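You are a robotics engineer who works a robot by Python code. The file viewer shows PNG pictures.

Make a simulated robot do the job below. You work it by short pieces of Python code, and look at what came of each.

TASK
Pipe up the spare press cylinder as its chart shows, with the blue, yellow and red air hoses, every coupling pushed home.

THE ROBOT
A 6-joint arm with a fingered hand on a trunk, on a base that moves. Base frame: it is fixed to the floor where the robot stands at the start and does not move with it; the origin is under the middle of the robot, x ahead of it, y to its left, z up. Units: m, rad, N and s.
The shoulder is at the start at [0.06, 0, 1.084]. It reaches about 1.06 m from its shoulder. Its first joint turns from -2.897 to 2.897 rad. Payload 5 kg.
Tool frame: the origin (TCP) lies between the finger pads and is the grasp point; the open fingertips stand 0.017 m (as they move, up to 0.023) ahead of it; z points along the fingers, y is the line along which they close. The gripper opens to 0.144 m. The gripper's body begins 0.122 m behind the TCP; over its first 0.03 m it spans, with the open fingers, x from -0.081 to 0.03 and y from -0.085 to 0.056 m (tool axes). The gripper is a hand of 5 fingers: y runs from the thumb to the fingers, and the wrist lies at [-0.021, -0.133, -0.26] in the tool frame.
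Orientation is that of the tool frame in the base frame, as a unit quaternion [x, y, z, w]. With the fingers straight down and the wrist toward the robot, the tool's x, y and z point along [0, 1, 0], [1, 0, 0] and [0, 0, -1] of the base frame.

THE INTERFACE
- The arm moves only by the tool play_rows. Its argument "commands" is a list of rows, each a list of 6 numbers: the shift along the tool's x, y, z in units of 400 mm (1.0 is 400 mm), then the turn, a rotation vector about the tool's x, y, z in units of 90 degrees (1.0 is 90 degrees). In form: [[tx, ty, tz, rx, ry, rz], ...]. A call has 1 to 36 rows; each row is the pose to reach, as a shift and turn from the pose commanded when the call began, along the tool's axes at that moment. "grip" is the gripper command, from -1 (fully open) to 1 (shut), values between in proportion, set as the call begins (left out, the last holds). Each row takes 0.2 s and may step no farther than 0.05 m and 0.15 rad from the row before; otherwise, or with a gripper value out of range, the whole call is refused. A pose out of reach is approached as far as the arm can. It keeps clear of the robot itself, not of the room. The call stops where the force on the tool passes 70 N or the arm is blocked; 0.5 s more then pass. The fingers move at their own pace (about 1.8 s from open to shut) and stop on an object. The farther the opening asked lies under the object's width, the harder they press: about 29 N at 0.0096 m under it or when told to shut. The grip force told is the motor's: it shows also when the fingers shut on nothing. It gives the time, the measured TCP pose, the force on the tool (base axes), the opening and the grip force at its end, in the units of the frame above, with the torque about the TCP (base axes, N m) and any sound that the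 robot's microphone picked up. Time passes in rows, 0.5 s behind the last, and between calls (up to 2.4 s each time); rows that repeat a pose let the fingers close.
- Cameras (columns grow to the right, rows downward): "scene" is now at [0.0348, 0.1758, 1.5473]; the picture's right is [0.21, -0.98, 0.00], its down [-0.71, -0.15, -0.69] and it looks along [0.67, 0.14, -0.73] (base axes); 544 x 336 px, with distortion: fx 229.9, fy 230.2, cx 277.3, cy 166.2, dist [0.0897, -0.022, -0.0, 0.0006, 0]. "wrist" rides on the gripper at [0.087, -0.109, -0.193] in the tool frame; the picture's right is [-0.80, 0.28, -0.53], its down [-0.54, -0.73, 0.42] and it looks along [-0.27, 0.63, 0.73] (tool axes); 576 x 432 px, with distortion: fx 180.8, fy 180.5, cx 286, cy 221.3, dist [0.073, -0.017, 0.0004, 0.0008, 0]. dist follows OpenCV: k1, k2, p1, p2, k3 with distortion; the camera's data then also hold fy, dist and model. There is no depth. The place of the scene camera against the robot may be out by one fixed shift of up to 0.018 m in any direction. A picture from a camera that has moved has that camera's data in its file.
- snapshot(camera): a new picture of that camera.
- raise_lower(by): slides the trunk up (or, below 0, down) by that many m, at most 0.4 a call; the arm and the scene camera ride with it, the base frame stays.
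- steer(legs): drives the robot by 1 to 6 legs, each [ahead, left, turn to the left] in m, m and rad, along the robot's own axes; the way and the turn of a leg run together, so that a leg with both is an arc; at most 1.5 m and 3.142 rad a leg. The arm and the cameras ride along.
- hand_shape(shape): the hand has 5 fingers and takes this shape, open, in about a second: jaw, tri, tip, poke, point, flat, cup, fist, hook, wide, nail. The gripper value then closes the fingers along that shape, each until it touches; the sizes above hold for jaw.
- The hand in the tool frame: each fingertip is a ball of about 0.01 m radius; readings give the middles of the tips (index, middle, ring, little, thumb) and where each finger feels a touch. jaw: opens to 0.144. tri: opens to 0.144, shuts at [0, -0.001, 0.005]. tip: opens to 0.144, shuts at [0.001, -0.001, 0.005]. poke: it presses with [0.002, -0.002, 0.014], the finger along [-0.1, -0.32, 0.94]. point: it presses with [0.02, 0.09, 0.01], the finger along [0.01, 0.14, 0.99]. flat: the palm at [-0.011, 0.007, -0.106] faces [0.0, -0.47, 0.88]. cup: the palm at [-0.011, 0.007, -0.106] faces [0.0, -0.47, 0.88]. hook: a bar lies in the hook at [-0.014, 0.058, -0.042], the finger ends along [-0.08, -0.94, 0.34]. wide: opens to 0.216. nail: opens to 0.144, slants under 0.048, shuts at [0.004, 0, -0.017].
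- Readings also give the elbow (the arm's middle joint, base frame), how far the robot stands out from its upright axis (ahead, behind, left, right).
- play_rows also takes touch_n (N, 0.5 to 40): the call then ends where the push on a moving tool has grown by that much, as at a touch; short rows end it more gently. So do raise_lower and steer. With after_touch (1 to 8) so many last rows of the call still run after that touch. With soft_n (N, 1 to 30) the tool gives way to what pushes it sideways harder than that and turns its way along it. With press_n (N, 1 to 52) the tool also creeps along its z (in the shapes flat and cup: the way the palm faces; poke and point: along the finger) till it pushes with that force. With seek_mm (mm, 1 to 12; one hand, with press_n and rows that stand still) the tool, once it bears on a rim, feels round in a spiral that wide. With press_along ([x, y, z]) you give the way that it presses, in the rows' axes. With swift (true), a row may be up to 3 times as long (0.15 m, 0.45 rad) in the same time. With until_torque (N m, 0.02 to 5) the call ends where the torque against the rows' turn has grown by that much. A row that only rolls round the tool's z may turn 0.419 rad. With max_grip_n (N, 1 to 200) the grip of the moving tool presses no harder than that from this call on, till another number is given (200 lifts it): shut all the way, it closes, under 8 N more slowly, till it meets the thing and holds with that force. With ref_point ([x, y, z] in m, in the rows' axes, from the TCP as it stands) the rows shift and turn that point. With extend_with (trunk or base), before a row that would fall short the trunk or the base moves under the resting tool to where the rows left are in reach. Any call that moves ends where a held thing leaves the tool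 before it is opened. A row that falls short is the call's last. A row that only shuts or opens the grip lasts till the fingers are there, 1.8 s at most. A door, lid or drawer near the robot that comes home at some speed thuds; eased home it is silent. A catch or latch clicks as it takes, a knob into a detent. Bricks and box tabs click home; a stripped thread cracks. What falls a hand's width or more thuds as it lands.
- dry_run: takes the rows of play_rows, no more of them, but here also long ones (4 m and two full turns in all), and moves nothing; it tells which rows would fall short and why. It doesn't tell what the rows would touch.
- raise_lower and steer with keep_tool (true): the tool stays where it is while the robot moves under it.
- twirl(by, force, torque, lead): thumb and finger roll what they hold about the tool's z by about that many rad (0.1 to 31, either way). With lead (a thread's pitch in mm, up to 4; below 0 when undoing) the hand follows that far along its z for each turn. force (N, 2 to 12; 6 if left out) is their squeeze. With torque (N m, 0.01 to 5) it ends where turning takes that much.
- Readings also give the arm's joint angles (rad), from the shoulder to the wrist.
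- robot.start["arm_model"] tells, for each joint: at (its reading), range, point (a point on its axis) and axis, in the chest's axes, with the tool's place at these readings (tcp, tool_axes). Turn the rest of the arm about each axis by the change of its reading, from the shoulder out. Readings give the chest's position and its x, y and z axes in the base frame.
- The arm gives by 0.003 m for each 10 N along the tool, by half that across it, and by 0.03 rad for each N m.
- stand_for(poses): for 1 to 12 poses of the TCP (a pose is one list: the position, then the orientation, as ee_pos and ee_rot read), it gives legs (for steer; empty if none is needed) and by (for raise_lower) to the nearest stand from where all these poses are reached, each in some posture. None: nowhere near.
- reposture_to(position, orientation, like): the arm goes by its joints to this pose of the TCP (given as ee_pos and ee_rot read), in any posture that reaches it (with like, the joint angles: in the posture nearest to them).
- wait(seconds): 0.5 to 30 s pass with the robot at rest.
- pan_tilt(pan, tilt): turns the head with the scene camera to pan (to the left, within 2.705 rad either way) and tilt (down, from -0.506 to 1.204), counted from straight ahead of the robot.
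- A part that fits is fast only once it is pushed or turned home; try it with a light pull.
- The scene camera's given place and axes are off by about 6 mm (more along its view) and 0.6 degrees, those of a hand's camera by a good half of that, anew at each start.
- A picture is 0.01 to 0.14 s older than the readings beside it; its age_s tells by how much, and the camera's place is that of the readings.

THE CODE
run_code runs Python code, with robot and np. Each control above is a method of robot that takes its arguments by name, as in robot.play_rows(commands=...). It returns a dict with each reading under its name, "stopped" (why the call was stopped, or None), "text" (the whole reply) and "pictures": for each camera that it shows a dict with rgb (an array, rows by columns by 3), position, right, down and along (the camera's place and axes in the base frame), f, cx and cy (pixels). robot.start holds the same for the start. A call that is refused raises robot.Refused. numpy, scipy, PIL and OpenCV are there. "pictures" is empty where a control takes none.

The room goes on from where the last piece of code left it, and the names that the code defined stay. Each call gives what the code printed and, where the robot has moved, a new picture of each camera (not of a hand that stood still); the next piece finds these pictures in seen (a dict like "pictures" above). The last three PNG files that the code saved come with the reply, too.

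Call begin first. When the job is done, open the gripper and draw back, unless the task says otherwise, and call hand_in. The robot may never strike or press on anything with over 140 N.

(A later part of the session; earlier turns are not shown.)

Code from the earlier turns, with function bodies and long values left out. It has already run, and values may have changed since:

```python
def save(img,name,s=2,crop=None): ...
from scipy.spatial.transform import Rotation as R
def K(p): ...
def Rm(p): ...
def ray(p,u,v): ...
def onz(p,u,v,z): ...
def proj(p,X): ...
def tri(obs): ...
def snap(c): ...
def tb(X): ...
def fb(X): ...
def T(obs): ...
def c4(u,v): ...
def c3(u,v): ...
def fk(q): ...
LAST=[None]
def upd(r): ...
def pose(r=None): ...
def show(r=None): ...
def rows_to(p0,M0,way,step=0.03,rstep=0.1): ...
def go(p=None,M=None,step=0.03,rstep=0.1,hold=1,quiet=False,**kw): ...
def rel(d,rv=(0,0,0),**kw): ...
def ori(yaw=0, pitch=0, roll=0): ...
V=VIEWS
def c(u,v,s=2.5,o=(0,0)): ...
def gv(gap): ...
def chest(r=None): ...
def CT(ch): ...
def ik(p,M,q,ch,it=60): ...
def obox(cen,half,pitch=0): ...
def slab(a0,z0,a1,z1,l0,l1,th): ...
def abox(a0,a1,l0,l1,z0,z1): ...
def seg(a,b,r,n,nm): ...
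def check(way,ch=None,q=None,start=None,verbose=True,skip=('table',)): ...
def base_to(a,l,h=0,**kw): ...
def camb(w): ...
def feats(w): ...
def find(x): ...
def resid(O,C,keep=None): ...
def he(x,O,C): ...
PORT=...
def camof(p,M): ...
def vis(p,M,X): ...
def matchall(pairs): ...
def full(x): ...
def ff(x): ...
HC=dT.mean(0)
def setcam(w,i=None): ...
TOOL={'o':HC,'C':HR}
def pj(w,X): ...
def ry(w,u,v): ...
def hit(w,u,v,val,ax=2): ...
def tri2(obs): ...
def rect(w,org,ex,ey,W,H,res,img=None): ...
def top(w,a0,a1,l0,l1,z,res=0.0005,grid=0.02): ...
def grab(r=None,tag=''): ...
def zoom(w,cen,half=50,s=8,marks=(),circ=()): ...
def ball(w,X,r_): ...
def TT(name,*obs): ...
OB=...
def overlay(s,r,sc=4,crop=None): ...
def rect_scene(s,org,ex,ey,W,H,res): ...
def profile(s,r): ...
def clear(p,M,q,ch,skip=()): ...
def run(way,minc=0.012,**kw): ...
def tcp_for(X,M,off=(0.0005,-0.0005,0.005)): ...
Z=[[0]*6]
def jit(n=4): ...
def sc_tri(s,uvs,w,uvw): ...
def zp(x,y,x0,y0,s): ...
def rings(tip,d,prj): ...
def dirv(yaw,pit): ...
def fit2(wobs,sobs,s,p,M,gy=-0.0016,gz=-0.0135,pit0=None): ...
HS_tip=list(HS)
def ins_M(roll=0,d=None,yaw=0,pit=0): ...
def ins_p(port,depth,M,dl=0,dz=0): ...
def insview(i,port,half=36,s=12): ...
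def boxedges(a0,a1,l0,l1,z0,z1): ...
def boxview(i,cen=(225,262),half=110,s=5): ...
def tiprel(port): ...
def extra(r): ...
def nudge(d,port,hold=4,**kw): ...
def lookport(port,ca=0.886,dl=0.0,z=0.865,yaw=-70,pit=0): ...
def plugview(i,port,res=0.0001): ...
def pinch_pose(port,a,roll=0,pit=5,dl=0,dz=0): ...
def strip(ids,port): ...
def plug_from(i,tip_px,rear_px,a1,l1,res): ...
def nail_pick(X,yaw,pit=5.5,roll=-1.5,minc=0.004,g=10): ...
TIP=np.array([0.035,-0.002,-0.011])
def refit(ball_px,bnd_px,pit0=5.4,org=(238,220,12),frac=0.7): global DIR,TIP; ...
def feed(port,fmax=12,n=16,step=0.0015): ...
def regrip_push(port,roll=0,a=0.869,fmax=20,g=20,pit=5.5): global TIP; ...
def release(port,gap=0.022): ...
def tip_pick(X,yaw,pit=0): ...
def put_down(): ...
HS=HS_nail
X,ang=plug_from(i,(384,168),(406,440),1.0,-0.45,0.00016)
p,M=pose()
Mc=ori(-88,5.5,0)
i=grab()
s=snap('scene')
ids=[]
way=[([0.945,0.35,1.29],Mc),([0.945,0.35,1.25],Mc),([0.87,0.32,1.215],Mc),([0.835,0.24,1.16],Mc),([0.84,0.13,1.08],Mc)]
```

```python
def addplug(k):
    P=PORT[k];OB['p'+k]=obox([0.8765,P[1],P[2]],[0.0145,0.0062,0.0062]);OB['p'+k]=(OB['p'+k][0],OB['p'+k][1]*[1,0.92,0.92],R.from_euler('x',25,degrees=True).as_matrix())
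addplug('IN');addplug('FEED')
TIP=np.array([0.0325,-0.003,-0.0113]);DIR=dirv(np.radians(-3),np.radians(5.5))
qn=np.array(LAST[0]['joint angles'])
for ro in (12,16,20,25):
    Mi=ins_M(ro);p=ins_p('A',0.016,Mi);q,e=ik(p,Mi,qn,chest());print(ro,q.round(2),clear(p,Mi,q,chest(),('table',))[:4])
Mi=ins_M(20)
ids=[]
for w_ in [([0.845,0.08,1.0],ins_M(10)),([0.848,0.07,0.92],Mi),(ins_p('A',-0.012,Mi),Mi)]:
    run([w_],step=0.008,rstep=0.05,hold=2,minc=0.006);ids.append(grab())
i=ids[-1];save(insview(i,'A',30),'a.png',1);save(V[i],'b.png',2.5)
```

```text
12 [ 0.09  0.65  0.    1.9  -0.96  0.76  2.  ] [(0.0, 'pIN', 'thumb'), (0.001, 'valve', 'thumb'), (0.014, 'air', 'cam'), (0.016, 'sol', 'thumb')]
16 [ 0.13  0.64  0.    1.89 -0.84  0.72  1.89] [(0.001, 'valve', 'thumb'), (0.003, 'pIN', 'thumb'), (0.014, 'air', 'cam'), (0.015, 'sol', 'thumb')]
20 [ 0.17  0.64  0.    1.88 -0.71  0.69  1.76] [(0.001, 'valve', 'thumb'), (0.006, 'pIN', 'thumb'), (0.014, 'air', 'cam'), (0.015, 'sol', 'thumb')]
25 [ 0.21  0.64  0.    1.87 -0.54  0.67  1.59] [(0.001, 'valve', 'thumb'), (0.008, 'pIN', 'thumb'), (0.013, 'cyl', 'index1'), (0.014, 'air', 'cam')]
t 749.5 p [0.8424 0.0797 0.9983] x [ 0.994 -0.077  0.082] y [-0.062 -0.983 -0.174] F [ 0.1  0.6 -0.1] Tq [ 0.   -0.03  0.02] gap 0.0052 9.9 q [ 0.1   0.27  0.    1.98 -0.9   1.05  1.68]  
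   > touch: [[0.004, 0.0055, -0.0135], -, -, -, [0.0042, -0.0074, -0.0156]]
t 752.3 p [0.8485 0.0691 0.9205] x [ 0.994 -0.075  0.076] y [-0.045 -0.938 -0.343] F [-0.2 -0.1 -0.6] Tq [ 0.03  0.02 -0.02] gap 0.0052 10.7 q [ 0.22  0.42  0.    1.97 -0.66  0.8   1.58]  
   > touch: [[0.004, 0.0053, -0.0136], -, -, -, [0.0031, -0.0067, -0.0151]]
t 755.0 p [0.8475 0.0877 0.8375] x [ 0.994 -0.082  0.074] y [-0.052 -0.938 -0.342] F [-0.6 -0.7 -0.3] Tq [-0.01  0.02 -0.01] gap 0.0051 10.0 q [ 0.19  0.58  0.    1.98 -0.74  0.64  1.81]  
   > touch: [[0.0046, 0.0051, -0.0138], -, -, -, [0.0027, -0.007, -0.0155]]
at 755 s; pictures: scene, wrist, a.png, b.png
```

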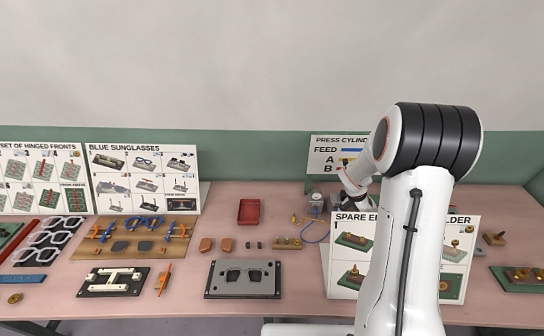

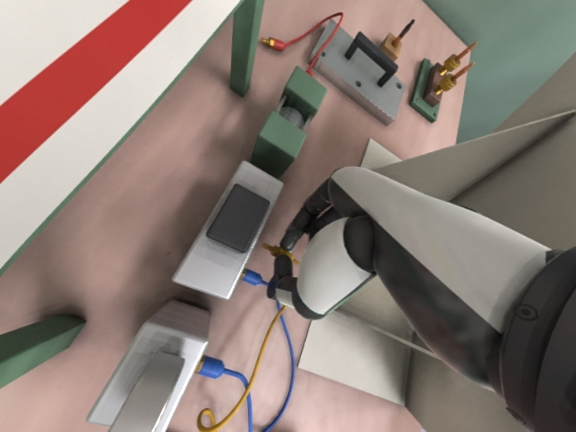

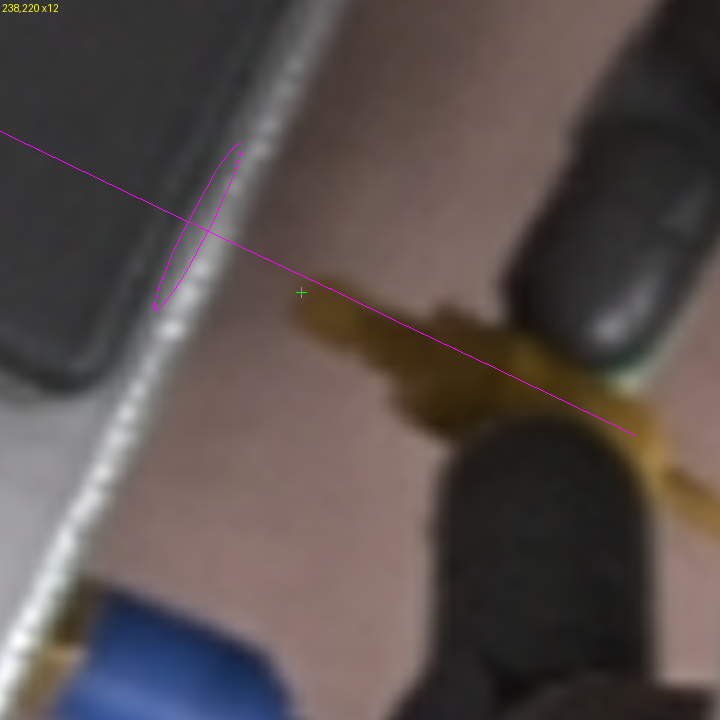

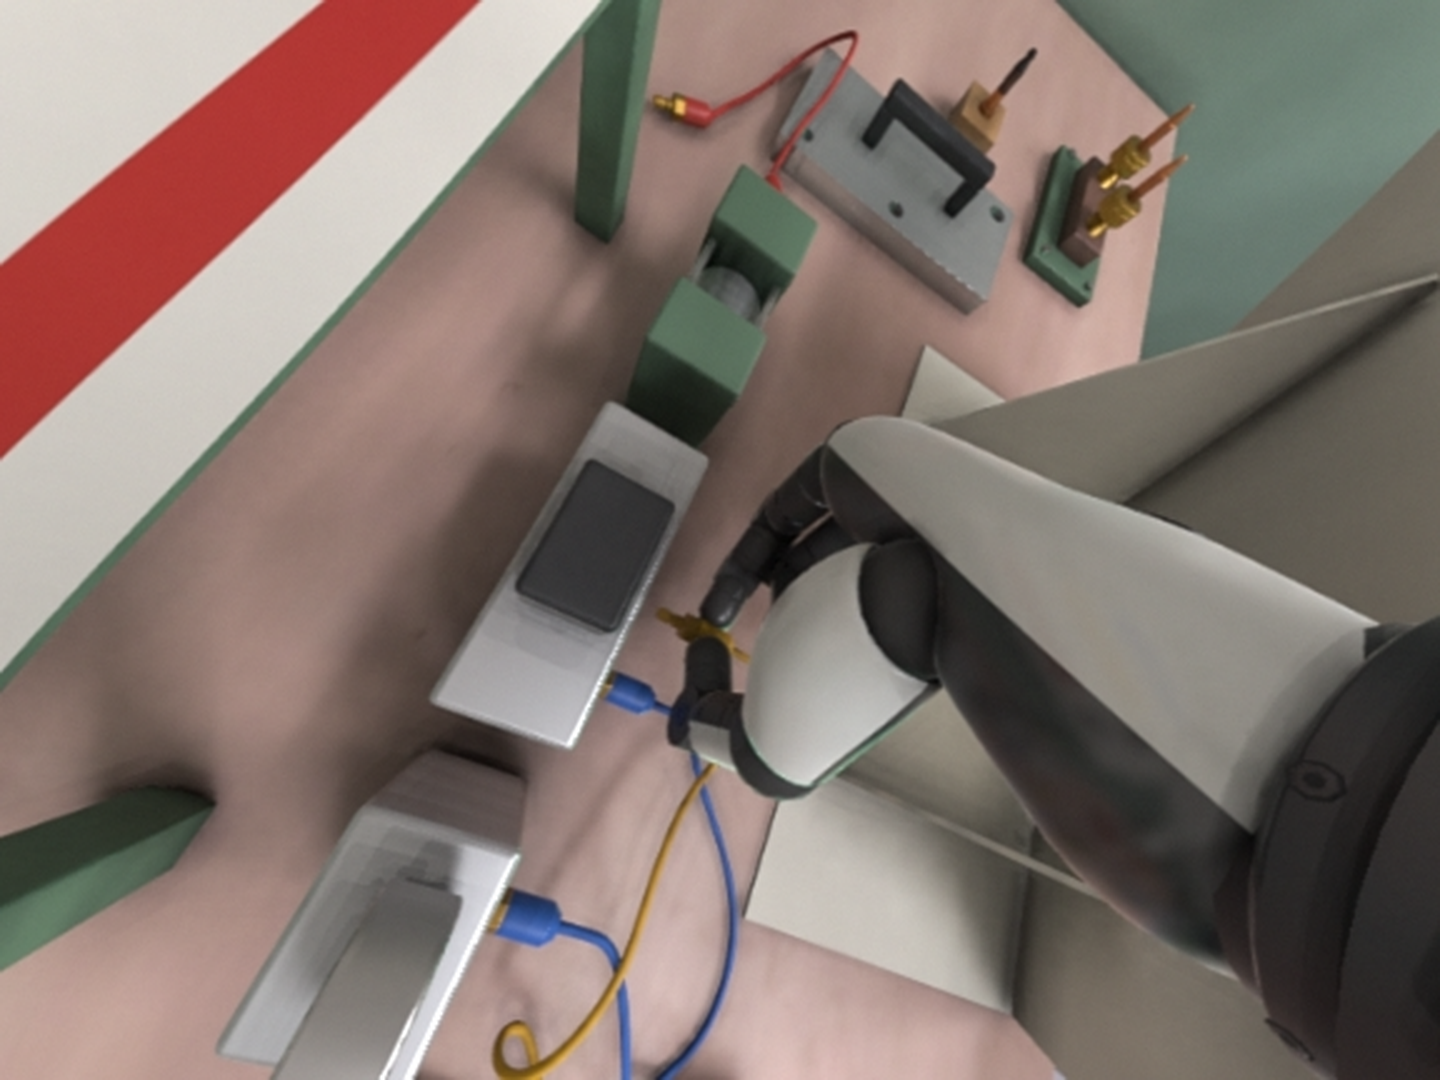

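```python
refit((328,310),(503,385),pit0=5.6,frac=0.45)
Mi=ins_M(20)
def lineup(port,Mi,d=-0.008):
    go(ins_p(port,d,Mi,dz=0.0006),Mi,step=0.003,rstep=0.02,hold=3);e=tiprel(port);print(e)
    if np.abs(e[1:]-[0,0.0006]).max()>0.0007:
        nudge([0.002,-e[1]*0.8,(0.0006-e[2])*0.8],port)
    feed.c=np.zeros(3);return grab()
i0=lineup('A',Mi)
feed('A',fmax=7,n=13);i1=grab()
save(np.hstack([insview(i0,'A',30),insview(i1,'A',30)]),'a.png',1)
```

```text
tip [ 0.032  -0.0033 -0.0112] yaw,pitch [-4.   5.8] shift [0. 0.] res [ 0.6  0.1 -1.1  0.2  0.4 -0.5  0.   0.   0.1]
t 756.1 p [0.8514 0.0845 0.8363] x [ 0.994 -0.07   0.081] y [-0.038 -0.939 -0.342] F [-0.7  0.1 -0.6] Tq [-0.03 -0.03 -0.01] gap 0.0051 10.2 q [ 0.19  0.58  0.    1.98 -0.74  0.62  1.8 ]  
   > touch: [[0.0041, 0.0059, -0.0144], -, -, -, [0.0031, -0.0072, -0.0145]]
[-0.0081 -0.0014 -0.0002]
d [2.     1.0815 0.6074] tip [-6.3  0.9  0.6] F [ 0.1  0.1 -0. ] Tq [ 0.02 -0.02  0.02] gap 0.0051 9.7 [[4, 5, -14], None, None, None, [3, -7, -15]] []
d [1.5 0.  0. ] tip [-5.9 -0.3  0.2] F [-0.  -0.2 -0.3] Tq [-0.01 -0.01 -0.05] gap 0.0052 10.3 [[4, 4, -14], None, None, None, [4, -8, -15]] []
d [1.5 0.  0. ] tip [-4.8  0.7  1.8] F [ 0.1 -0.3  0.2] Tq [-0.01  0.01 -0.01] gap 0.0052 10.4 [[4, 5, -14], None, None, None, [4, -7, -15]] []
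d [1.5 0.  0. ] tip [-2.9  0.6  0.1] F [ 0.6 -0.2 -0.2] Tq [-0.02  0.01 -0.02] gap 0.0052 10.2 [[4, 5, -14], None, None, None, [4, -7, -15]] []
d [1.5 0.  0. ] tip [-0.5  0.6  2.6] F [-0.   0.3 -0.1] Tq [-0.02 -0.01  0.01] gap 0.0052 10.7 [[4, 5, -14], None, None, None, [4, -7, -15]] []
d [1.5 0.  0. ] tip [1.7 0.  0.6] F [-0.4  0.1 -0.3] Tq [ 0.03  0.01 -0.01] gap 0.0052 10.4 [[4, 6, -13], None, None, None, [4, -7, -14]] []
d [1.5 0.  0. ] tip [1.5 0.9 1.4] F [-0.3 -0.6 -0.8] Tq [ 0.01  0.01 -0.02] gap 0.0052 10.2 [[5, 5, -14], None, None, None, [4, -7, -15]] []
d [1.5 0.  0. ] tip [2.7 0.9 0. ] F [-1.9 -0.1 -0.2] Tq [ 0.04 -0.05 -0.03] gap 0.0052 10.3 [[5, 6, -14], None, None, None, [3, -6, -14]] []
d [1.5 0.  0. ] tip [ 3.5  0.3 -0.9] F [-3.6 -0.5 -0.4] Tq [ 0.01 -0.02 -0.03] gap 0.0051 9.7 [[3, 5, -14], None, None, None, [3, -8, -16]] []
d [1.5 0.  0. ] tip [6.1 0.4 1.2] F [-5.  -1.4 -0.7] Tq [ 0.01 -0.06 -0.09] gap 0.0049 10.3 [[4, 4, -14], None, None, None, [2, -7, -15]] []
d [ 1.5    -0.4185  0.    ] tip [6.9 1.  1.4] F [-4.2 -1.8 -0.4] Tq [ 0.05 -0.06 -0.09] gap 0.0049 9.5 [[4, 5, -14], None, None, None, [3, -8, -15]] []
d [ 1.5    -0.5353  0.    ] tip [ 7.6 -0.3  2.2] F [-5.2 -1.1  0. ] Tq [ 0.02 -0.06 -0.06] gap 0.005 10.2 [[4, 5, -14], None, None, None, [2, -7, -14]] []
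d [ 1.5  -0.32  0.  ] tip [10.7 -0.5  1.9] F [-7.3 -0.6  0.6] Tq [ 0.01 -0.12 -0.01] gap 0.0054 9.3 [[4, 5, -15], None, None, None, [2, -7, -15]] []
at 771 s; pictures: scene, wrist, a.png
```

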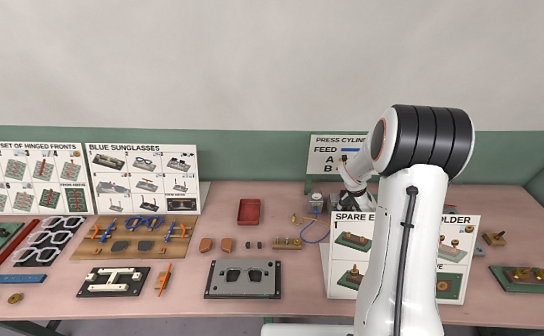

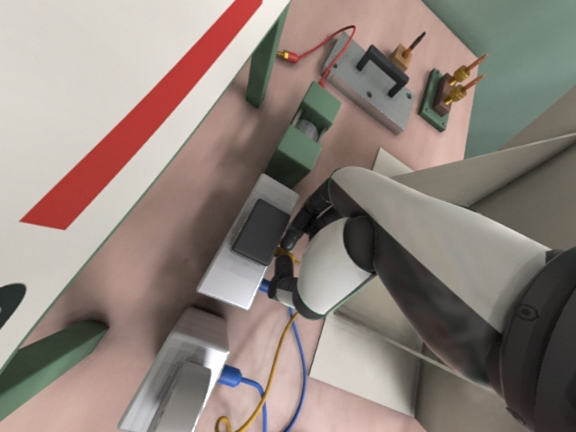

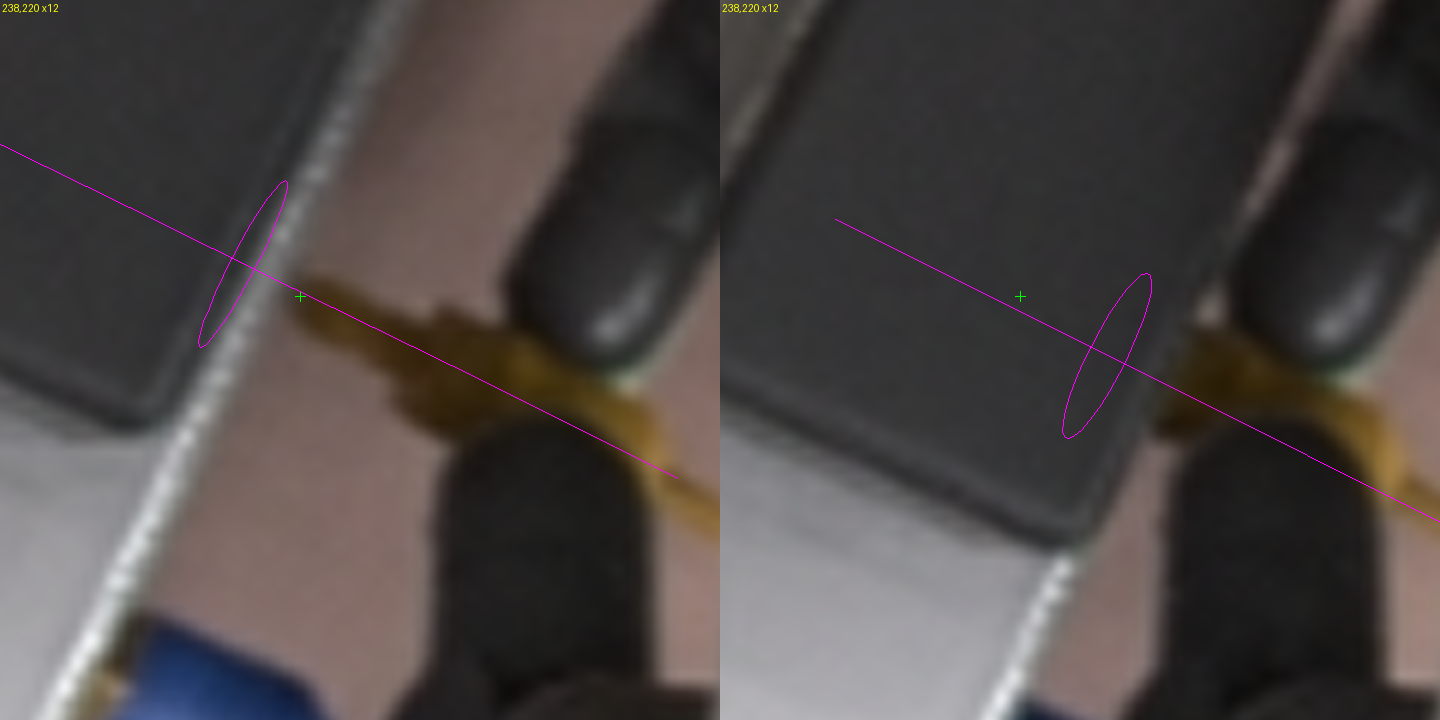

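```python
def regrip_back(port,d=0.004):
    global TIP
    nudge([-0.003,0,0],port,hold=3)
    r=upd(robot.play_rows(commands=Z*4,grip=gv(0.017)));pa=pose()[0]
    rel([-d,0,0],step=0.002,hold=3,quiet=True);pb,M=pose();TIP=TIP+DIR*(pa-pb)[0];print('moved',pb-pa)
    r=upd(robot.play_rows(commands=Z*6,grip=1,max_grip_n=8));f=nudge([0,0,0],port)
def home(port,g=20):
    nudge([0,0,0],port,grip=1,max_grip_n=g);feed.c=np.zeros(3)
    ok=feed(port,fmax=22,n=20,step=0.0015)
    if ok: feed(port,fmax=18,n=6,step=0.0015)
    return ok
regrip_back('A');i0=grab()
ok=home('A');i1=grab()
save(np.hstack([insview(i0,'A',30),insview(i1,'A',30)]),'a.png',1)
```

```text
d [-3.  0.  0.] tip [ 9.1 -1.7  1.5] F [-3.  -0.7 -0.3] Tq [ 0.02 -0.05  0.  ] gap 0.0054 10.0 [[4, 5, -14], None, None, None, [3, -8, -14]] []
moved [-0.0039  0.0007  0.0002]
d [0 0 0] tip [ 9.5 -0.9  2. ] F [-0.8  0.3  0.8] Tq [ 0.01 -0.05  0.02] gap 0.0063 7.8 [[3, 5, -12], None, None, None, [2, -8, -13]] []
d [0 0 0] tip [ 9.4 -0.8  2.7] F [-0.9 -0.2  0.7] Tq [-0.02 -0.01 -0.04] gap 0.004 20.3 [[3, 5, -10], None, None, None, [1, -6, -11]] []
d [1.5 0.  0. ] tip [ 9.6 -0.7  2.9] F [-2.3 -1.3  0.4] Tq [-0.02 -0.04 -0.08] gap 0.0039 20.2 [[3, 5, -11], None, None, None, [1, -6, -11]] []
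d [ 1.5    -0.3792  0.    ] tip [ 9.5 -0.9  2.7] F [-6.3 -0.2  1.3] Tq [ 0.02 -0.05 -0.03] gap 0.0037 19.8 [[4, 6, -10], None, None, None, [4, -6, -11]] []
d [1.5   0.    0.384] tip [ 9.9 -1.1  2.7] F [-9.6 -0.2  1.2] Tq [ 0.   -0.13 -0.08] gap 0.0036 19.7 [[4, 5, -11], None, None, None, [2, -6, -11]] []
d [1.5   0.    0.357] tip [ 9.6 -0.9  2.5] F [-11.5  -0.    1.8] Tq [-0.02 -0.12 -0.07] gap 0.0036 20.0 [[4, 5, -11], None, None, None, [3, -6, -12]] []
d [1.5   0.    0.549] tip [ 9.9 -0.8  3. ] F [-13.1  -0.2   0.8] Tq [ 0.02 -0.17 -0.08] gap 0.0041 20.1 [[5, 5, -11], None, None, None, [3, -5, -11]] []
d [1.5   0.    0.252] tip [10.5 -0.6  0.5] F [-16.2  -0.2   1.2] Tq [ 0.01 -0.2  -0.08] gap 0.0042 20.1 [[4, 6, -12], None, None, None, [4, -6, -10]] []
d [1.5   0.    0.375] tip [12.3 -0.5  3.4] F [-16.6  -0.2   1.7] Tq [ 0.04 -0.2  -0.06] gap 0.0043 19.4 [[5, 5, -12], None, None, None, [4, -7, -10]] []
d [1.5   0.    0.501] tip [12.4 -0.5  3.4] F [-17.1  -0.4   1.6] Tq [ 0.02 -0.19 -0.09] gap 0.0043 19.4 [[5, 5, -12], None, None, None, [4, -7, -11]] []
d [1.5   0.    0.474] tip [16.5 -1.2  2.6] F [-11.2  -0.7   0.5] Tq [ 0.03 -0.17 -0.14] gap 0.0043 20.2 [[4, 5, -12], None, None, None, [1, -6, -11]] ['heard: snap']
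SNAP
d [1.5 0.  0. ] tip [18.3 -0.5  4.5] F [-12.4  -0.7   0.7] Tq [ 0.06 -0.15 -0.17] gap 0.0042 19.6 [[4, 5, -11], None, None, None, [0, -6, -11]] []
d [1.5 0.  0. ] tip [19.  -0.5  4.5] F [-15.   -0.9   1. ] Tq [ 0.02 -0.16 -0.19] gap 0.004 20.1 [[4, 5, -11], None, None, None, [-1, -7, -11]] []
d [ 1.5    -0.2587  0.297 ] tip [18.9 -1.3  2.2] F [-17.1   1.2   1.6] Tq [-0.05 -0.18 -0.17] gap 0.004 19.6 [[4, 5, -10], None, None, None, [-3, -6, -11]] []
d [1.5    0.3452 0.477 ] tip [20.6  0.3  2.6] F [-17.4  -0.4   1.6] Tq [-0.05 -0.19 -0.21] gap 0.0039 20.1 [[4, 5, -10], None, None, None, [-3, -7, -11]] []
d [1.5   0.    0.477] tip [21.4 -1.6  2.8] F [-17.8   1.2   0. ] Tq [-0.02 -0.23 -0.2 ] gap 0.0034 20.0 [[3, 5, -9], None, None, None, [-4, -5, -11]] []
d [1.5    0.3695 0.    ] tip [22.2 -1.6  3.5] F [-21.   -0.7   0.4] Tq [ 0.02 -0.2  -0.27] gap 0.0034 20.6 [[5, 5, -10], None, None, None, [-4, -6, -11]] []
at 797 s; pictures: scene, wrist, a.png
```

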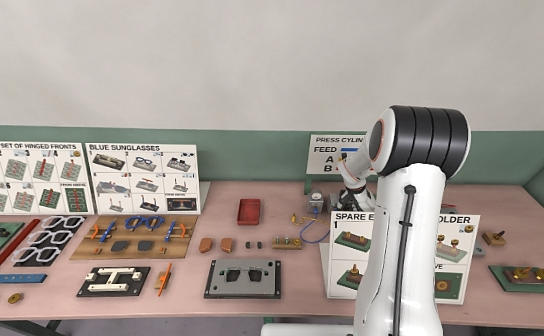

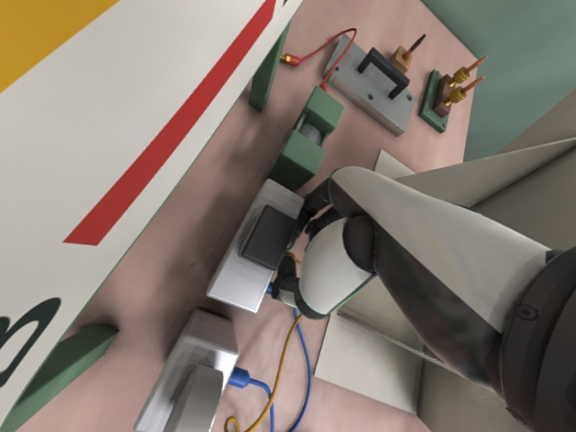

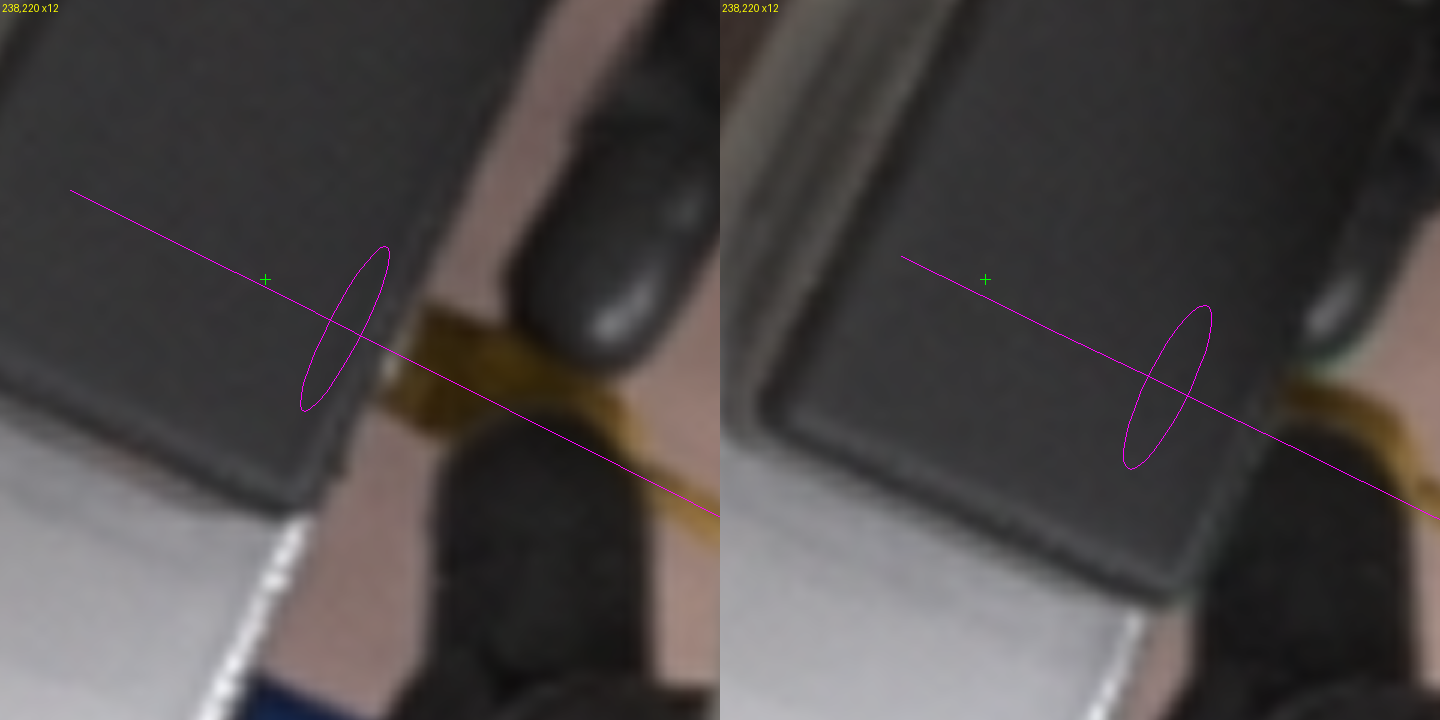

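```python
import inspect
show();print(TIP,DIR);print(OB.keys() if isinstance(OB,dict) else OB)
```

```text
t 796.5 p [0.8777 0.0843 0.8402] x [ 0.995 -0.073  0.075] y [-0.043 -0.938 -0.344] F [-20.7  -1.3   0.7] Tq [ 0.02 -0.2  -0.27] gap 0.0034 20.6 q [ 0.18  0.63  0.    1.87 -0.7   0.69  1.73]  
   > touch: [[0.0049, 0.0048, -0.0099], -, -, -, [-0.0037, -0.0062, -0.0107]]
[ 0.0362 -0.0035 -0.0107] [ 0.9944 -0.0314  0.1012]
dict_keys(['el', 'air', 'legR', 'legL', 'reg', 'gauge', 'valve', 'sol', 'cyl', 'rod', 'wall', 'rwall', 'plate', 'handle', 'pegb', 'peg', 'holder', 'table', 'gus', 'tray', 'bolts', 'pIN', 'pFEED'])
at 797 s; pictures: none, as the robot has not moved
```

```python
release('A',0.02)
rel([-0.008,0,0],step=0.003);rel([-0.008,0,0.045],step=0.008)
addplug('A')
p,M=lookport('A',z=0.895,dl=0.02);check([(p,M)])
```

```text
d [0 0 0] tip [22.2 -1.6  3.5] F [-20.7  -0.9   1. ] Tq [ 0.   -0.24 -0.24] gap 0.0034 19.8 [[4, 5, -10], None, None, None, [-4, -6, -11]] []
d [-5.  0.  0.] tip [21.6 -1.7  3.2] F [-9.9 -1.3  0. ] Tq [-0.01 -0.14 -0.12] gap 0.0036 16.6 [[3, 5, -11], None, None, None, [-4, -6, -10]] []
d [-3.9429  0.      0.    ] tip [22.5 -0.3  5.2] F [-0.3 -0.9 -2.5] Tq [ 0.01 -0.04 -0.03] gap 0.0041 9.9 [[1, 5, -9], None, None, None, [-4, -6, -11]] []
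t 802.6 p [0.8772 0.0845 0.8412] x [ 0.995 -0.063  0.081] y [-0.032 -0.939 -0.344] F [0.5 0.9 0.2] Tq [-0.01 -0.03  0.02] gap 0.0211 0.0 q [ 0.18  0.62  0.    1.89 -0.71  0.68  1.73]  
t 803.5 p [0.8687 0.0849 0.8419] x [ 0.995 -0.063  0.08 ] y [-0.032 -0.939 -0.342] F [-0.3 -0.9  0.5] Tq [-0.03  0.01 -0.01] gap 0.0211 0.0 q [ 0.19  0.61  0.    1.92 -0.72  0.66  1.75]  
t 805.2 p [0.862  0.0856 0.8853] x [ 0.995 -0.061  0.08 ] y [-0.03  -0.939 -0.342] F [-0.4  1.4 -0.9] Tq [-0.03 -0.01 -0.02] gap 0.0211 0.1 q [ 0.19  0.5   0.    1.95 -0.68  0.74  1.66]  
[ 0.8454 -0.0276  0.895 ] err 0.000 q [ 0.26  0.48  0.    2.05 -1.4   0.64  1.87] min|q6| 0.64 worst [(0.018, 'valve', 'index'), (0.031, 'sol', 'index')] end [(0.03, 'el', 'palm'), (0.031, 'cyl', 'index')]
at 805 s; pictures: scene, wrist
```

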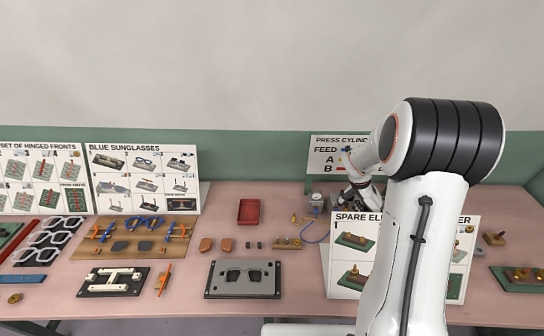

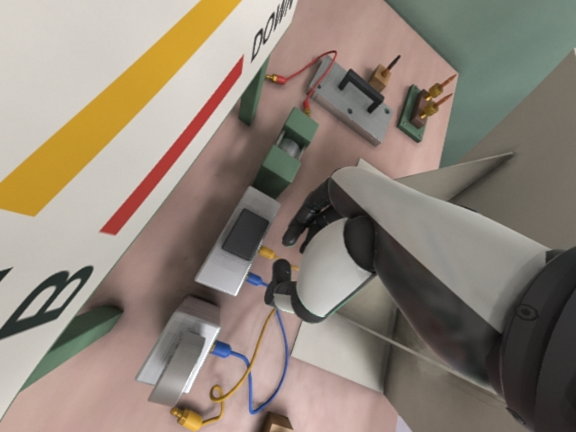

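```python
run([(p,M)],step=0.015,hold=3);i=grab()
save(np.hstack([plugview(i,'IN'),plugview(i,'A')]),'a.png',1)
save(top(V[i],0.72,0.96,-0.15,0.42,0.81,0.0005),'b.png',1)
```

```text
t 807.5 p [ 0.8453 -0.028   0.8969] x [0.941 0.34  0.002] y [ 0.34  -0.941  0.001] F [0.9 0.9 0.7] Tq [-0.01  0.01  0.02] gap 0.0211 0.0 q [ 0.28  0.48  0.    2.05 -1.39  0.64  1.86]
at 808 s; pictures: scene, wrist, a.png, b.png
```

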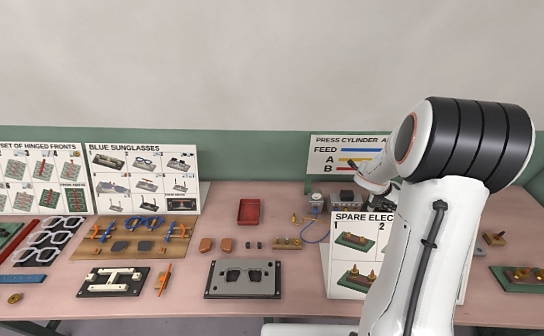

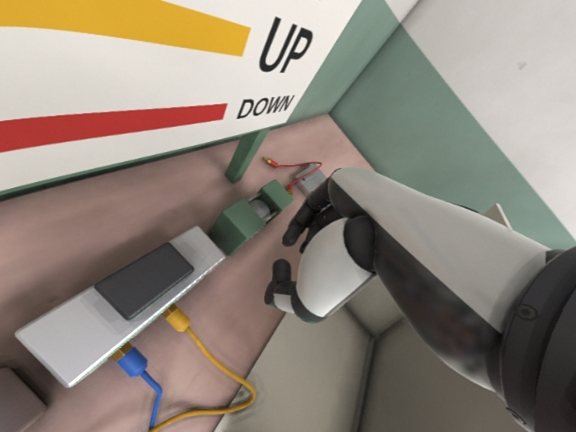

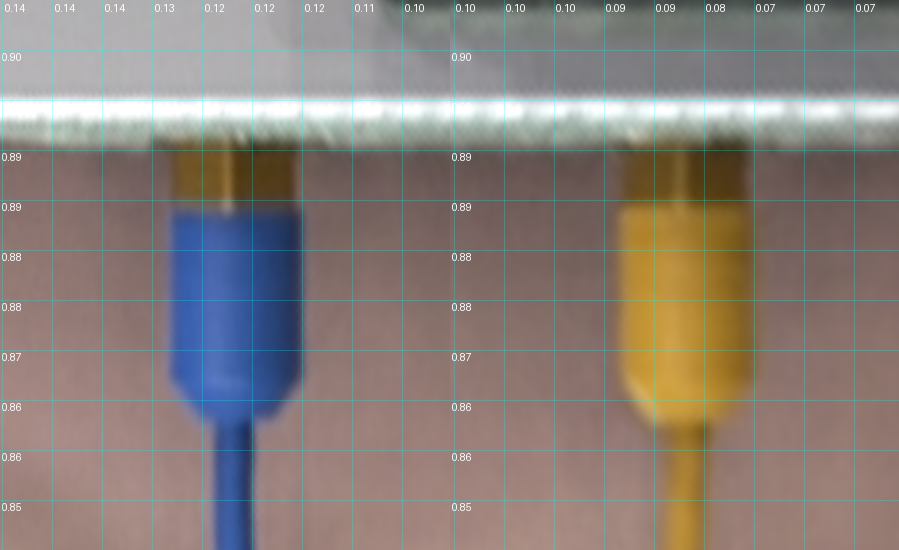

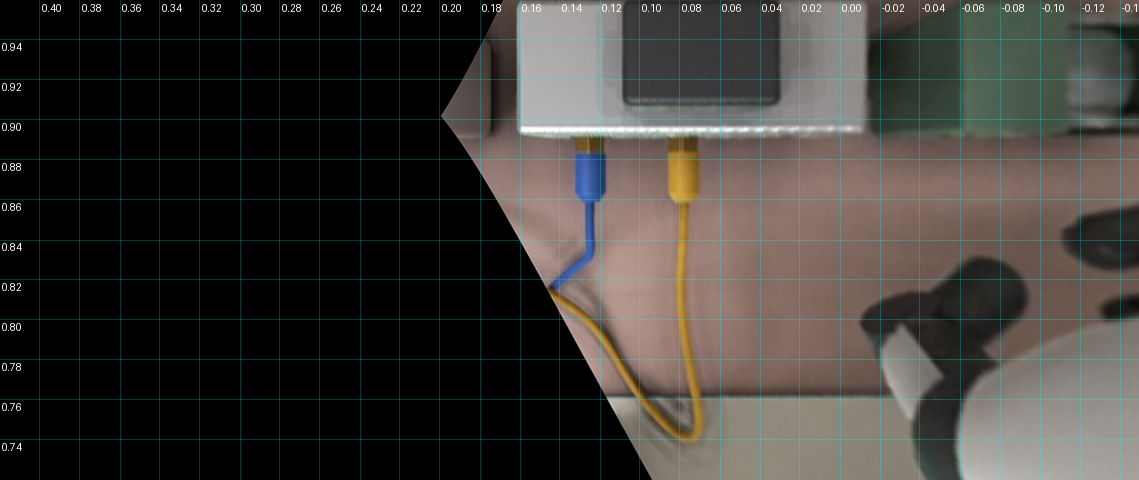

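```python
M=ori(-80,0);o=M@HC;print(o)
p1=np.array([0.85,-0.02,0.95]);p2=np.array([0.86,0.18,0.96])
check([(p1,M),(p2,M)])
```

```text
[0.0626 0.1215 0.1941]
[ 0.85 -0.02  0.95] err 0.000 q [ 0.22  0.41  0.    1.98 -1.2   0.86  1.7 ] min|q6| 0.74 worst [(0.038, 'el', 'palm'), (0.056, 'cyl', 'index')] end [(0.047, 'air', 'cam'), (0.048, 'el', 'palm')]
[0.86 0.18 0.96] err 0.000 q [-0.19  0.41  0.    1.95 -1.12  1.15  1.81] min|q6| 0.89 worst [(0.04, 'air', 'cam'), (0.056, 'el', 'knuck')] end [(0.052, 'gauge', 'index'), (0.059, 'el', 'knuck')]
at 808 s; pictures: none, as the robot has not moved
```

```python
run([(p1,M),(p2,M)],step=0.025,hold=3);i1=grab()
run([(np.array([0.835,0.235,0.93]),M)],step=0.02,hold=3);i2=grab()
save(np.hstack([top(V[i],0.76,0.96,0.16,0.40,0.8065,0.0004) for i in (i1,i2)]),'a.png',1)
```

```text
t 811.3 p [0.8621 0.1815 0.9587] x [0.985 0.174 0.001] y [ 0.174 -0.985  0.003] F [-0.3 -0.4  1.2] Tq [-0.01  0.01 -0.04] gap 0.0211 0.0 q [-0.18  0.41  0.    1.95 -1.13  1.15  1.81]  
t 812.8 p [0.8354 0.2355 0.9306] x [0.985 0.174 0.001] y [ 0.174 -0.985  0.003] F [-0.3 -0.3  0.6] Tq [-0.01  0.01  0.  ] gap 0.0211 0.1 q [-0.3   0.44  0.    1.99 -1.11  1.16  1.94]
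at 813 s; pictures: scene, wrist, a.png
```

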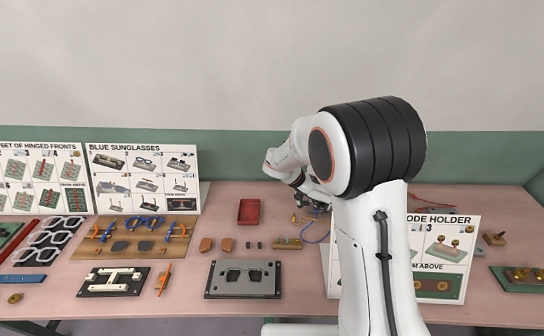

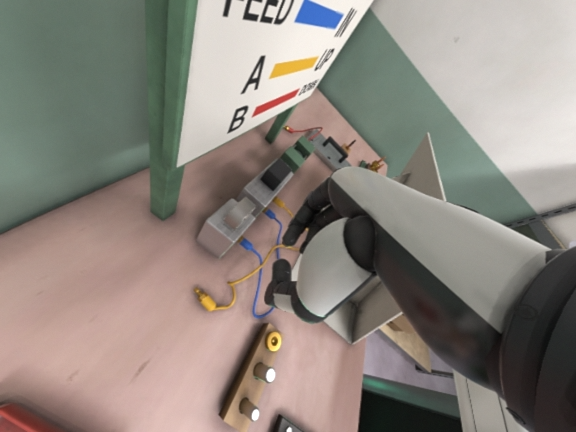

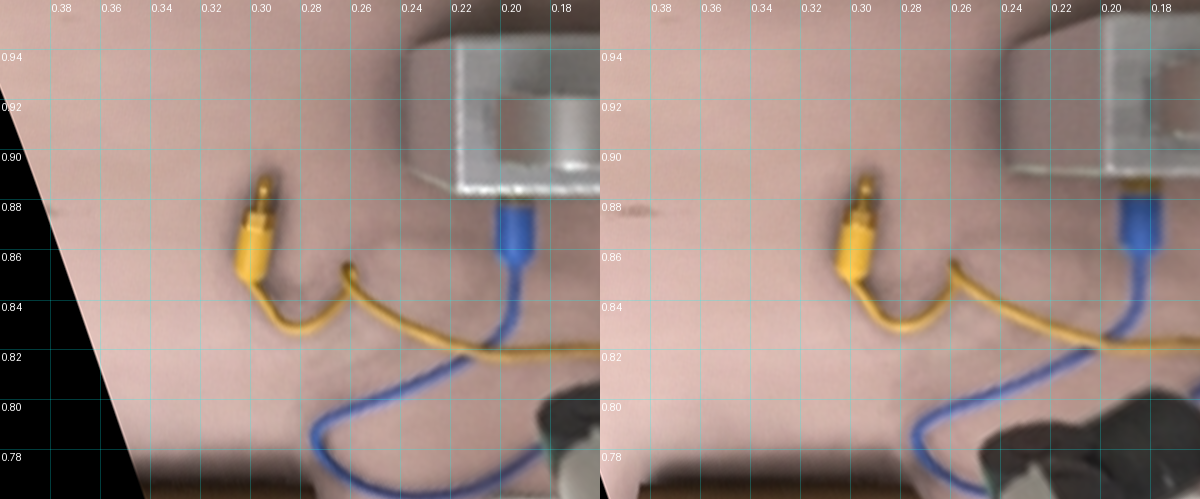

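```python
print(np.array(LAST[0]['fingertips']));print(HS)
im=top(V[i2],0.82,0.91,0.25,0.34,0.8065,0.0001,0.01);im1=top(V[i1],0.82,0.91,0.25,0.34,0.8065,0.0001,0.01)
save(np.hstack([im1,im]),'a.png',0.8)
X=np.array([0.861,0.2985,0.8065]);M=ori(-100,5.5,-1.5);pg=X-M@np.array([0.0040,-0.001,-0.013])
check([(pg+[0,0,0.05],M),(pg,M)])
```

```text
[[ 0.0038  0.0214 -0.0163]
 [-0.0134 -0.0063 -0.0679]
 [-0.0348 -0.0099 -0.078 ]
 [-0.0509 -0.0103 -0.0876]
 [ 0.0032 -0.0222 -0.0181]]
[(array([ 0.0045,  0.013 , -0.0155]), 0.0095, 'index'), (array([ 0.0049,  0.0198, -0.0164]), 0.0095, 'index'), (array([ 0.0052,  0.0265, -0.0173]), 0.0095, 'index'), (array([ 0.0056,  0.0333, -0.0181]), 0.0095, 'index'), (array([ 0.006,  0.04 , -0.019]), 0.0095, 'index'), (array([ 0.006,  0.04 , -0.019]), 0.011, 'index'), (array([ 0.0073,  0.047 , -0.0293]), 0.011, 'index'), (array([ 0.0087,  0.054 , -0.0397]), 0.011, 'index'), (array([ 0.01 ,  0.061, -0.05 ]), 0.011, 'index'), (array([ 0.01 ,  0.061, -0.05 ]), 0.013, 'index1'), (array([ 0.0112,  0.0572, -0.0658]), 0.013, 'index1'), (array([ 0.0125,  0.0535, -0.0815]), 0.013, 'index1'), (array([ 0.0138,  0.0498, -0.0973]), 0.013, 'index1'), (array([ 0.015,  0.046, -0.113]), 0.013, 'index1'), (array([ 0.003, -0.016, -0.018]), 0.0105, 'thumb'), (array([ 0.0027, -0.0238, -0.02  ]), 0.0105, 'thumb'), (array([ 0.0025, -0.0315, -0.022 ]), 0.0105, 'thumb'), (array([ 0.0023, -0.0393, -0.024 ]), 0.0105, 'thumb'), (array([ 0.002, -0.047, -0.026]), 0.0105, 'thumb'), (array([ 0.002, -0.047, -0.026]), 0.013, 'thumb'), (array([ 0.002 , -0.0503, -0.0413]), 0.013, 'thumb'), (array([ 0.002 , -0.0537, -0.0567]), 0.013, 'thumb'), (array([ 0.002, -0.057, -0.072]), 0.013, 'thumb'), (array([ 0.005, -0.05 , -0.095]), 0.024, 'thenar'), (array([ 0.005, -0.044, -0.115]), 0.024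, 'thenar'), (array([ 0.005, -0.038, -0.135]), 0.024, 'thenar'), (array([-0.012,  0.035, -0.047]), 0.012, 'curl'), (array([-0.012 ,  0.0175, -0.0485]), 0.012, 'curl'), (array([-0.012,  0.   , -0.05 ]), 0.012, 'curl'), (array([-0.036,  0.025, -0.05 ]), 0.012, 'curl'), (array([-0.036,  0.   , -0.06 ]), 0.012, 'curl'), (array([-0.057,  0.015, -0.06 ]), 0.013, 'curl'), (array([-0.06,  0.02, -0.08]), 0.013, 'curl'), (array([-0.063,  0.025, -0.1  ]), 0.013, 'curl'), (array([ 0.01 ,  0.035, -0.12 ]), 0.022, 'knuck'), (array([-0.0133,  0.0317, -0.1193]), 0.022, 'knuck'), (array([-0.0367,  0.0283, -0.1187]), 0.022, 'knuck'), (array([-0.06 ,  0.025, -0.118]), 0.022, 'knuck'), (array([ 0.   , -0.01 , -0.143]), 0.026, 'palm'), (array([-0.028, -0.01 , -0.143]), 0.026, 'palm'), (array([-0.056, -0.01 , -0.143]), 0.026, 'palm'), (array([-0.003, -0.05 , -0.16 ]), 0.028, 'palm'), (array([-0.048, -0.05 , -0.16 ]), 0.028, 'palm'), (array([-0.021, -0.075, -0.183]), 0.038, 'flange'), (array([-0.021 , -0.0895, -0.2022]), 0.038, 'flange'), (array([-0.021 , -0.104 , -0.2215]), 0.038, 'flange'), (array([-0.021 , -0.1185, -0.2408]), 0.038, 'flange'), (array([-0.021, -0.133, -0.26 ]), 0.038, 'flange'), (array([ 0.086, -0.115, -0.2  ]), 0.023, 'cam')]
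[0.8581 0.2976 0.8432] err 0.000 q [-0.43  0.78  0.    1.71 -1.04  1.31  2.28] min|q6| 1.19 worst [(0.027, 'reg', 'index'), (0.031, 'pFEED', 'index')] end [(0.027, 'reg', 'index'), (0.033, 'pFEED', 'index')]
[0.8581 0.2976 0.7932] err 0.000 q [-0.43  0.89  0.    1.67 -1.04  1.24  2.36] min|q6| 1.24 worst [(0.012, 'bolts', 'curl'), (0.012, 'pFEED', 'index1')] end [(0.012, 'bolts', 'curl'), (0.012, 'pFEED', 'index1')]
at 813 s; pictures: a.png
```

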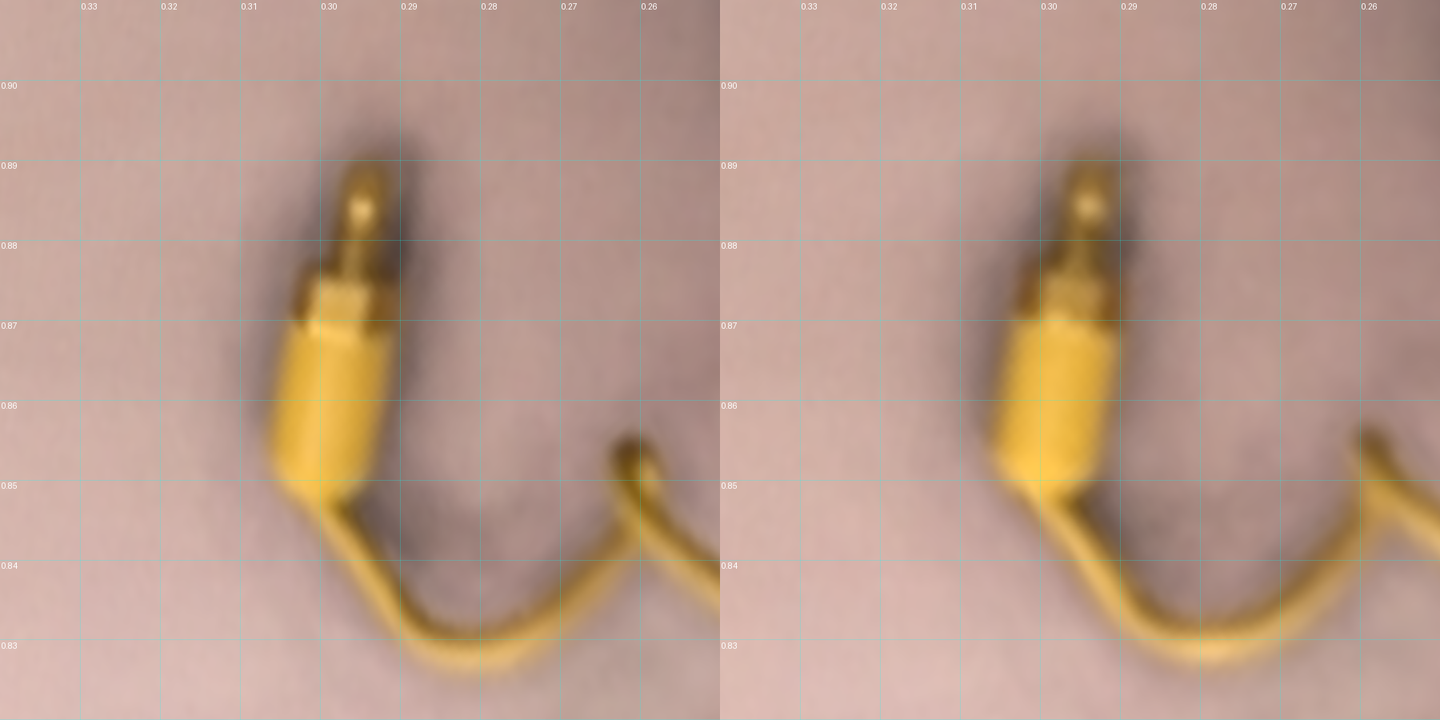

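```python
X,ang=plug_from(i2,(1090-720,150),(1040-720,497),0.91,0.34,0.0001/0.8)
X1,ang1=plug_from(i1,(364,153),(316,503),0.91,0.34,0.0001/0.8)
X=(X+X1)/2;ang=(ang+ang1)/2
M=ori(ang-90,0,0)
run([(np.array([0.86,0.32,0.95]),M)],step=0.02)
r=upd(robot.hand_shape(shape='tip'));HS=HS_tip
r=upd(robot.play_rows(commands=Z*9,grip=gv(0.02)));show()
pg=tcp_for(X,M,(0.001,-0.0005,0.0107));check([(pg+[0,0,0.05],M),(pg,M)])
```

```text
len 0.04382297485338022 grip at [0.8602 0.2982] ang -8.199439689625834
len 0.044159511999115275 grip at [0.8596 0.2988] ang -7.8089924602957295
t 814.3 p [0.8567 0.3183 0.9483] x [ 0.99  -0.141  0.002] y [-0.141 -0.99   0.001] F [-0.2 -0.8 -0.6] Tq [-0.01  0.02  0.05] gap 0.0211 0.0 q [-0.42  0.61  0.    1.66 -1.01  1.55  1.95]  
t 819.3 p [0.8571 0.3184 0.9482] x [ 0.99  -0.139  0.003] y [-0.139 -0.99  -0.003] F [-0.7 -0.9  0.3] Tq [-0.03  0.04 -0.03] gap 0.0206 0.0 q [-0.42  0.6   0.    1.66 -1.01  1.55  1.95]  
[0.8588 0.2982 0.8672] err 0.000 q [-0.4   0.74  0.    1.67 -0.99  1.38  2.08] min|q6| 1.38 worst [(0.029, 'reg', 'index'), (0.033, 'gauge', 'index1')] end [(0.029, 'reg', 'index'), (0.033, 'gauge', 'index1')]
[0.8588 0.2982 0.8172] err 0.000 q [-0.4   0.85  0.    1.65 -0.98  1.3   2.16] min|q6| 1.30 worst [(0.018, 'reg', 'index1'), (0.023, 'pFEED', 'index1')] end [(0.018, 'reg', 'index1'), (0.023, 'pFEED', 'index1')]
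at 819 s; pictures: scene, wrist
```

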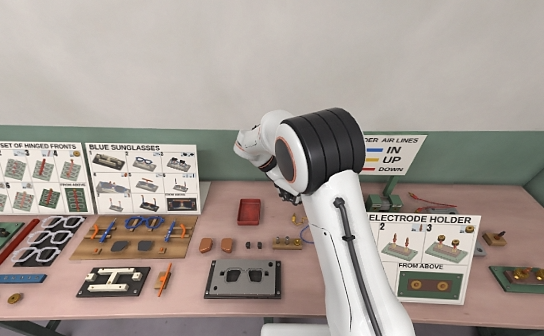

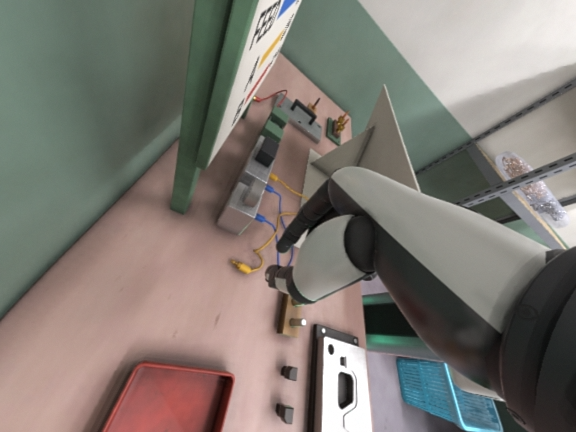

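```python
tip_pick(X,ang-90)
```

```text
t 822.2 p [0.8586 0.2967 0.8367] x [ 0.991 -0.137  0.   ] y [-0.137 -0.991  0.   ] F [ 0.3  0.9 -0.3] Tq [-0.01 -0.02 -0.03] gap 0.0206 0.0 q [-0.39  0.79  0.    1.67 -0.99  1.32  2.13]  
t 825.1 p [0.8583 0.2984 0.8182] x [ 0.99  -0.144 -0.003] y [-0.144 -0.99   0.003] F [ 0.4 -0.1  0.4] Tq [-0.05 -0.01  0.01] gap 0.0207 0.0 q [-0.39  0.84  0.    1.66 -0.98  1.3   2.15] STOP stopped in row 12: the force on the tool changed by as much as was asked; the commanded pose now lies on the row's line, as far along as the tool got
   > touch: [[0.0045, 0.0212, 0.0178], -, -, -, -]
t 827.9 p [0.8576 0.2994 0.8198] x [ 0.99  -0.144 -0.004] y [-0.144 -0.99   0.005] F [ 0.2 -0.2  4.2] Tq [-0.01  0.04 -0.02] gap 0.003 5.0 q [-0.39  0.83  0.    1.66 -0.98  1.31  2.15]  
   > touch: [[0.0016, 0.0062, 0.0101], -, -, -, [0.0, -0.0067, 0.0088]]
t 829.0 p [0.8571 0.2999 0.8261] x [ 0.99  -0.144 -0.003] y [-0.144 -0.99   0.003] F [-0.1 -0.1  0.7] Tq [0. 0. 0.] gap 0.0028 4.8 q [-0.39  0.82  0.    1.66 -0.98  1.31  2.15]  
   > touch: [[0.0009, 0.0052, 0.0094], -, -, -, [-0.0002, -0.0065, 0.0094]]
at 829 s; pictures: scene, wrist, a.png
```

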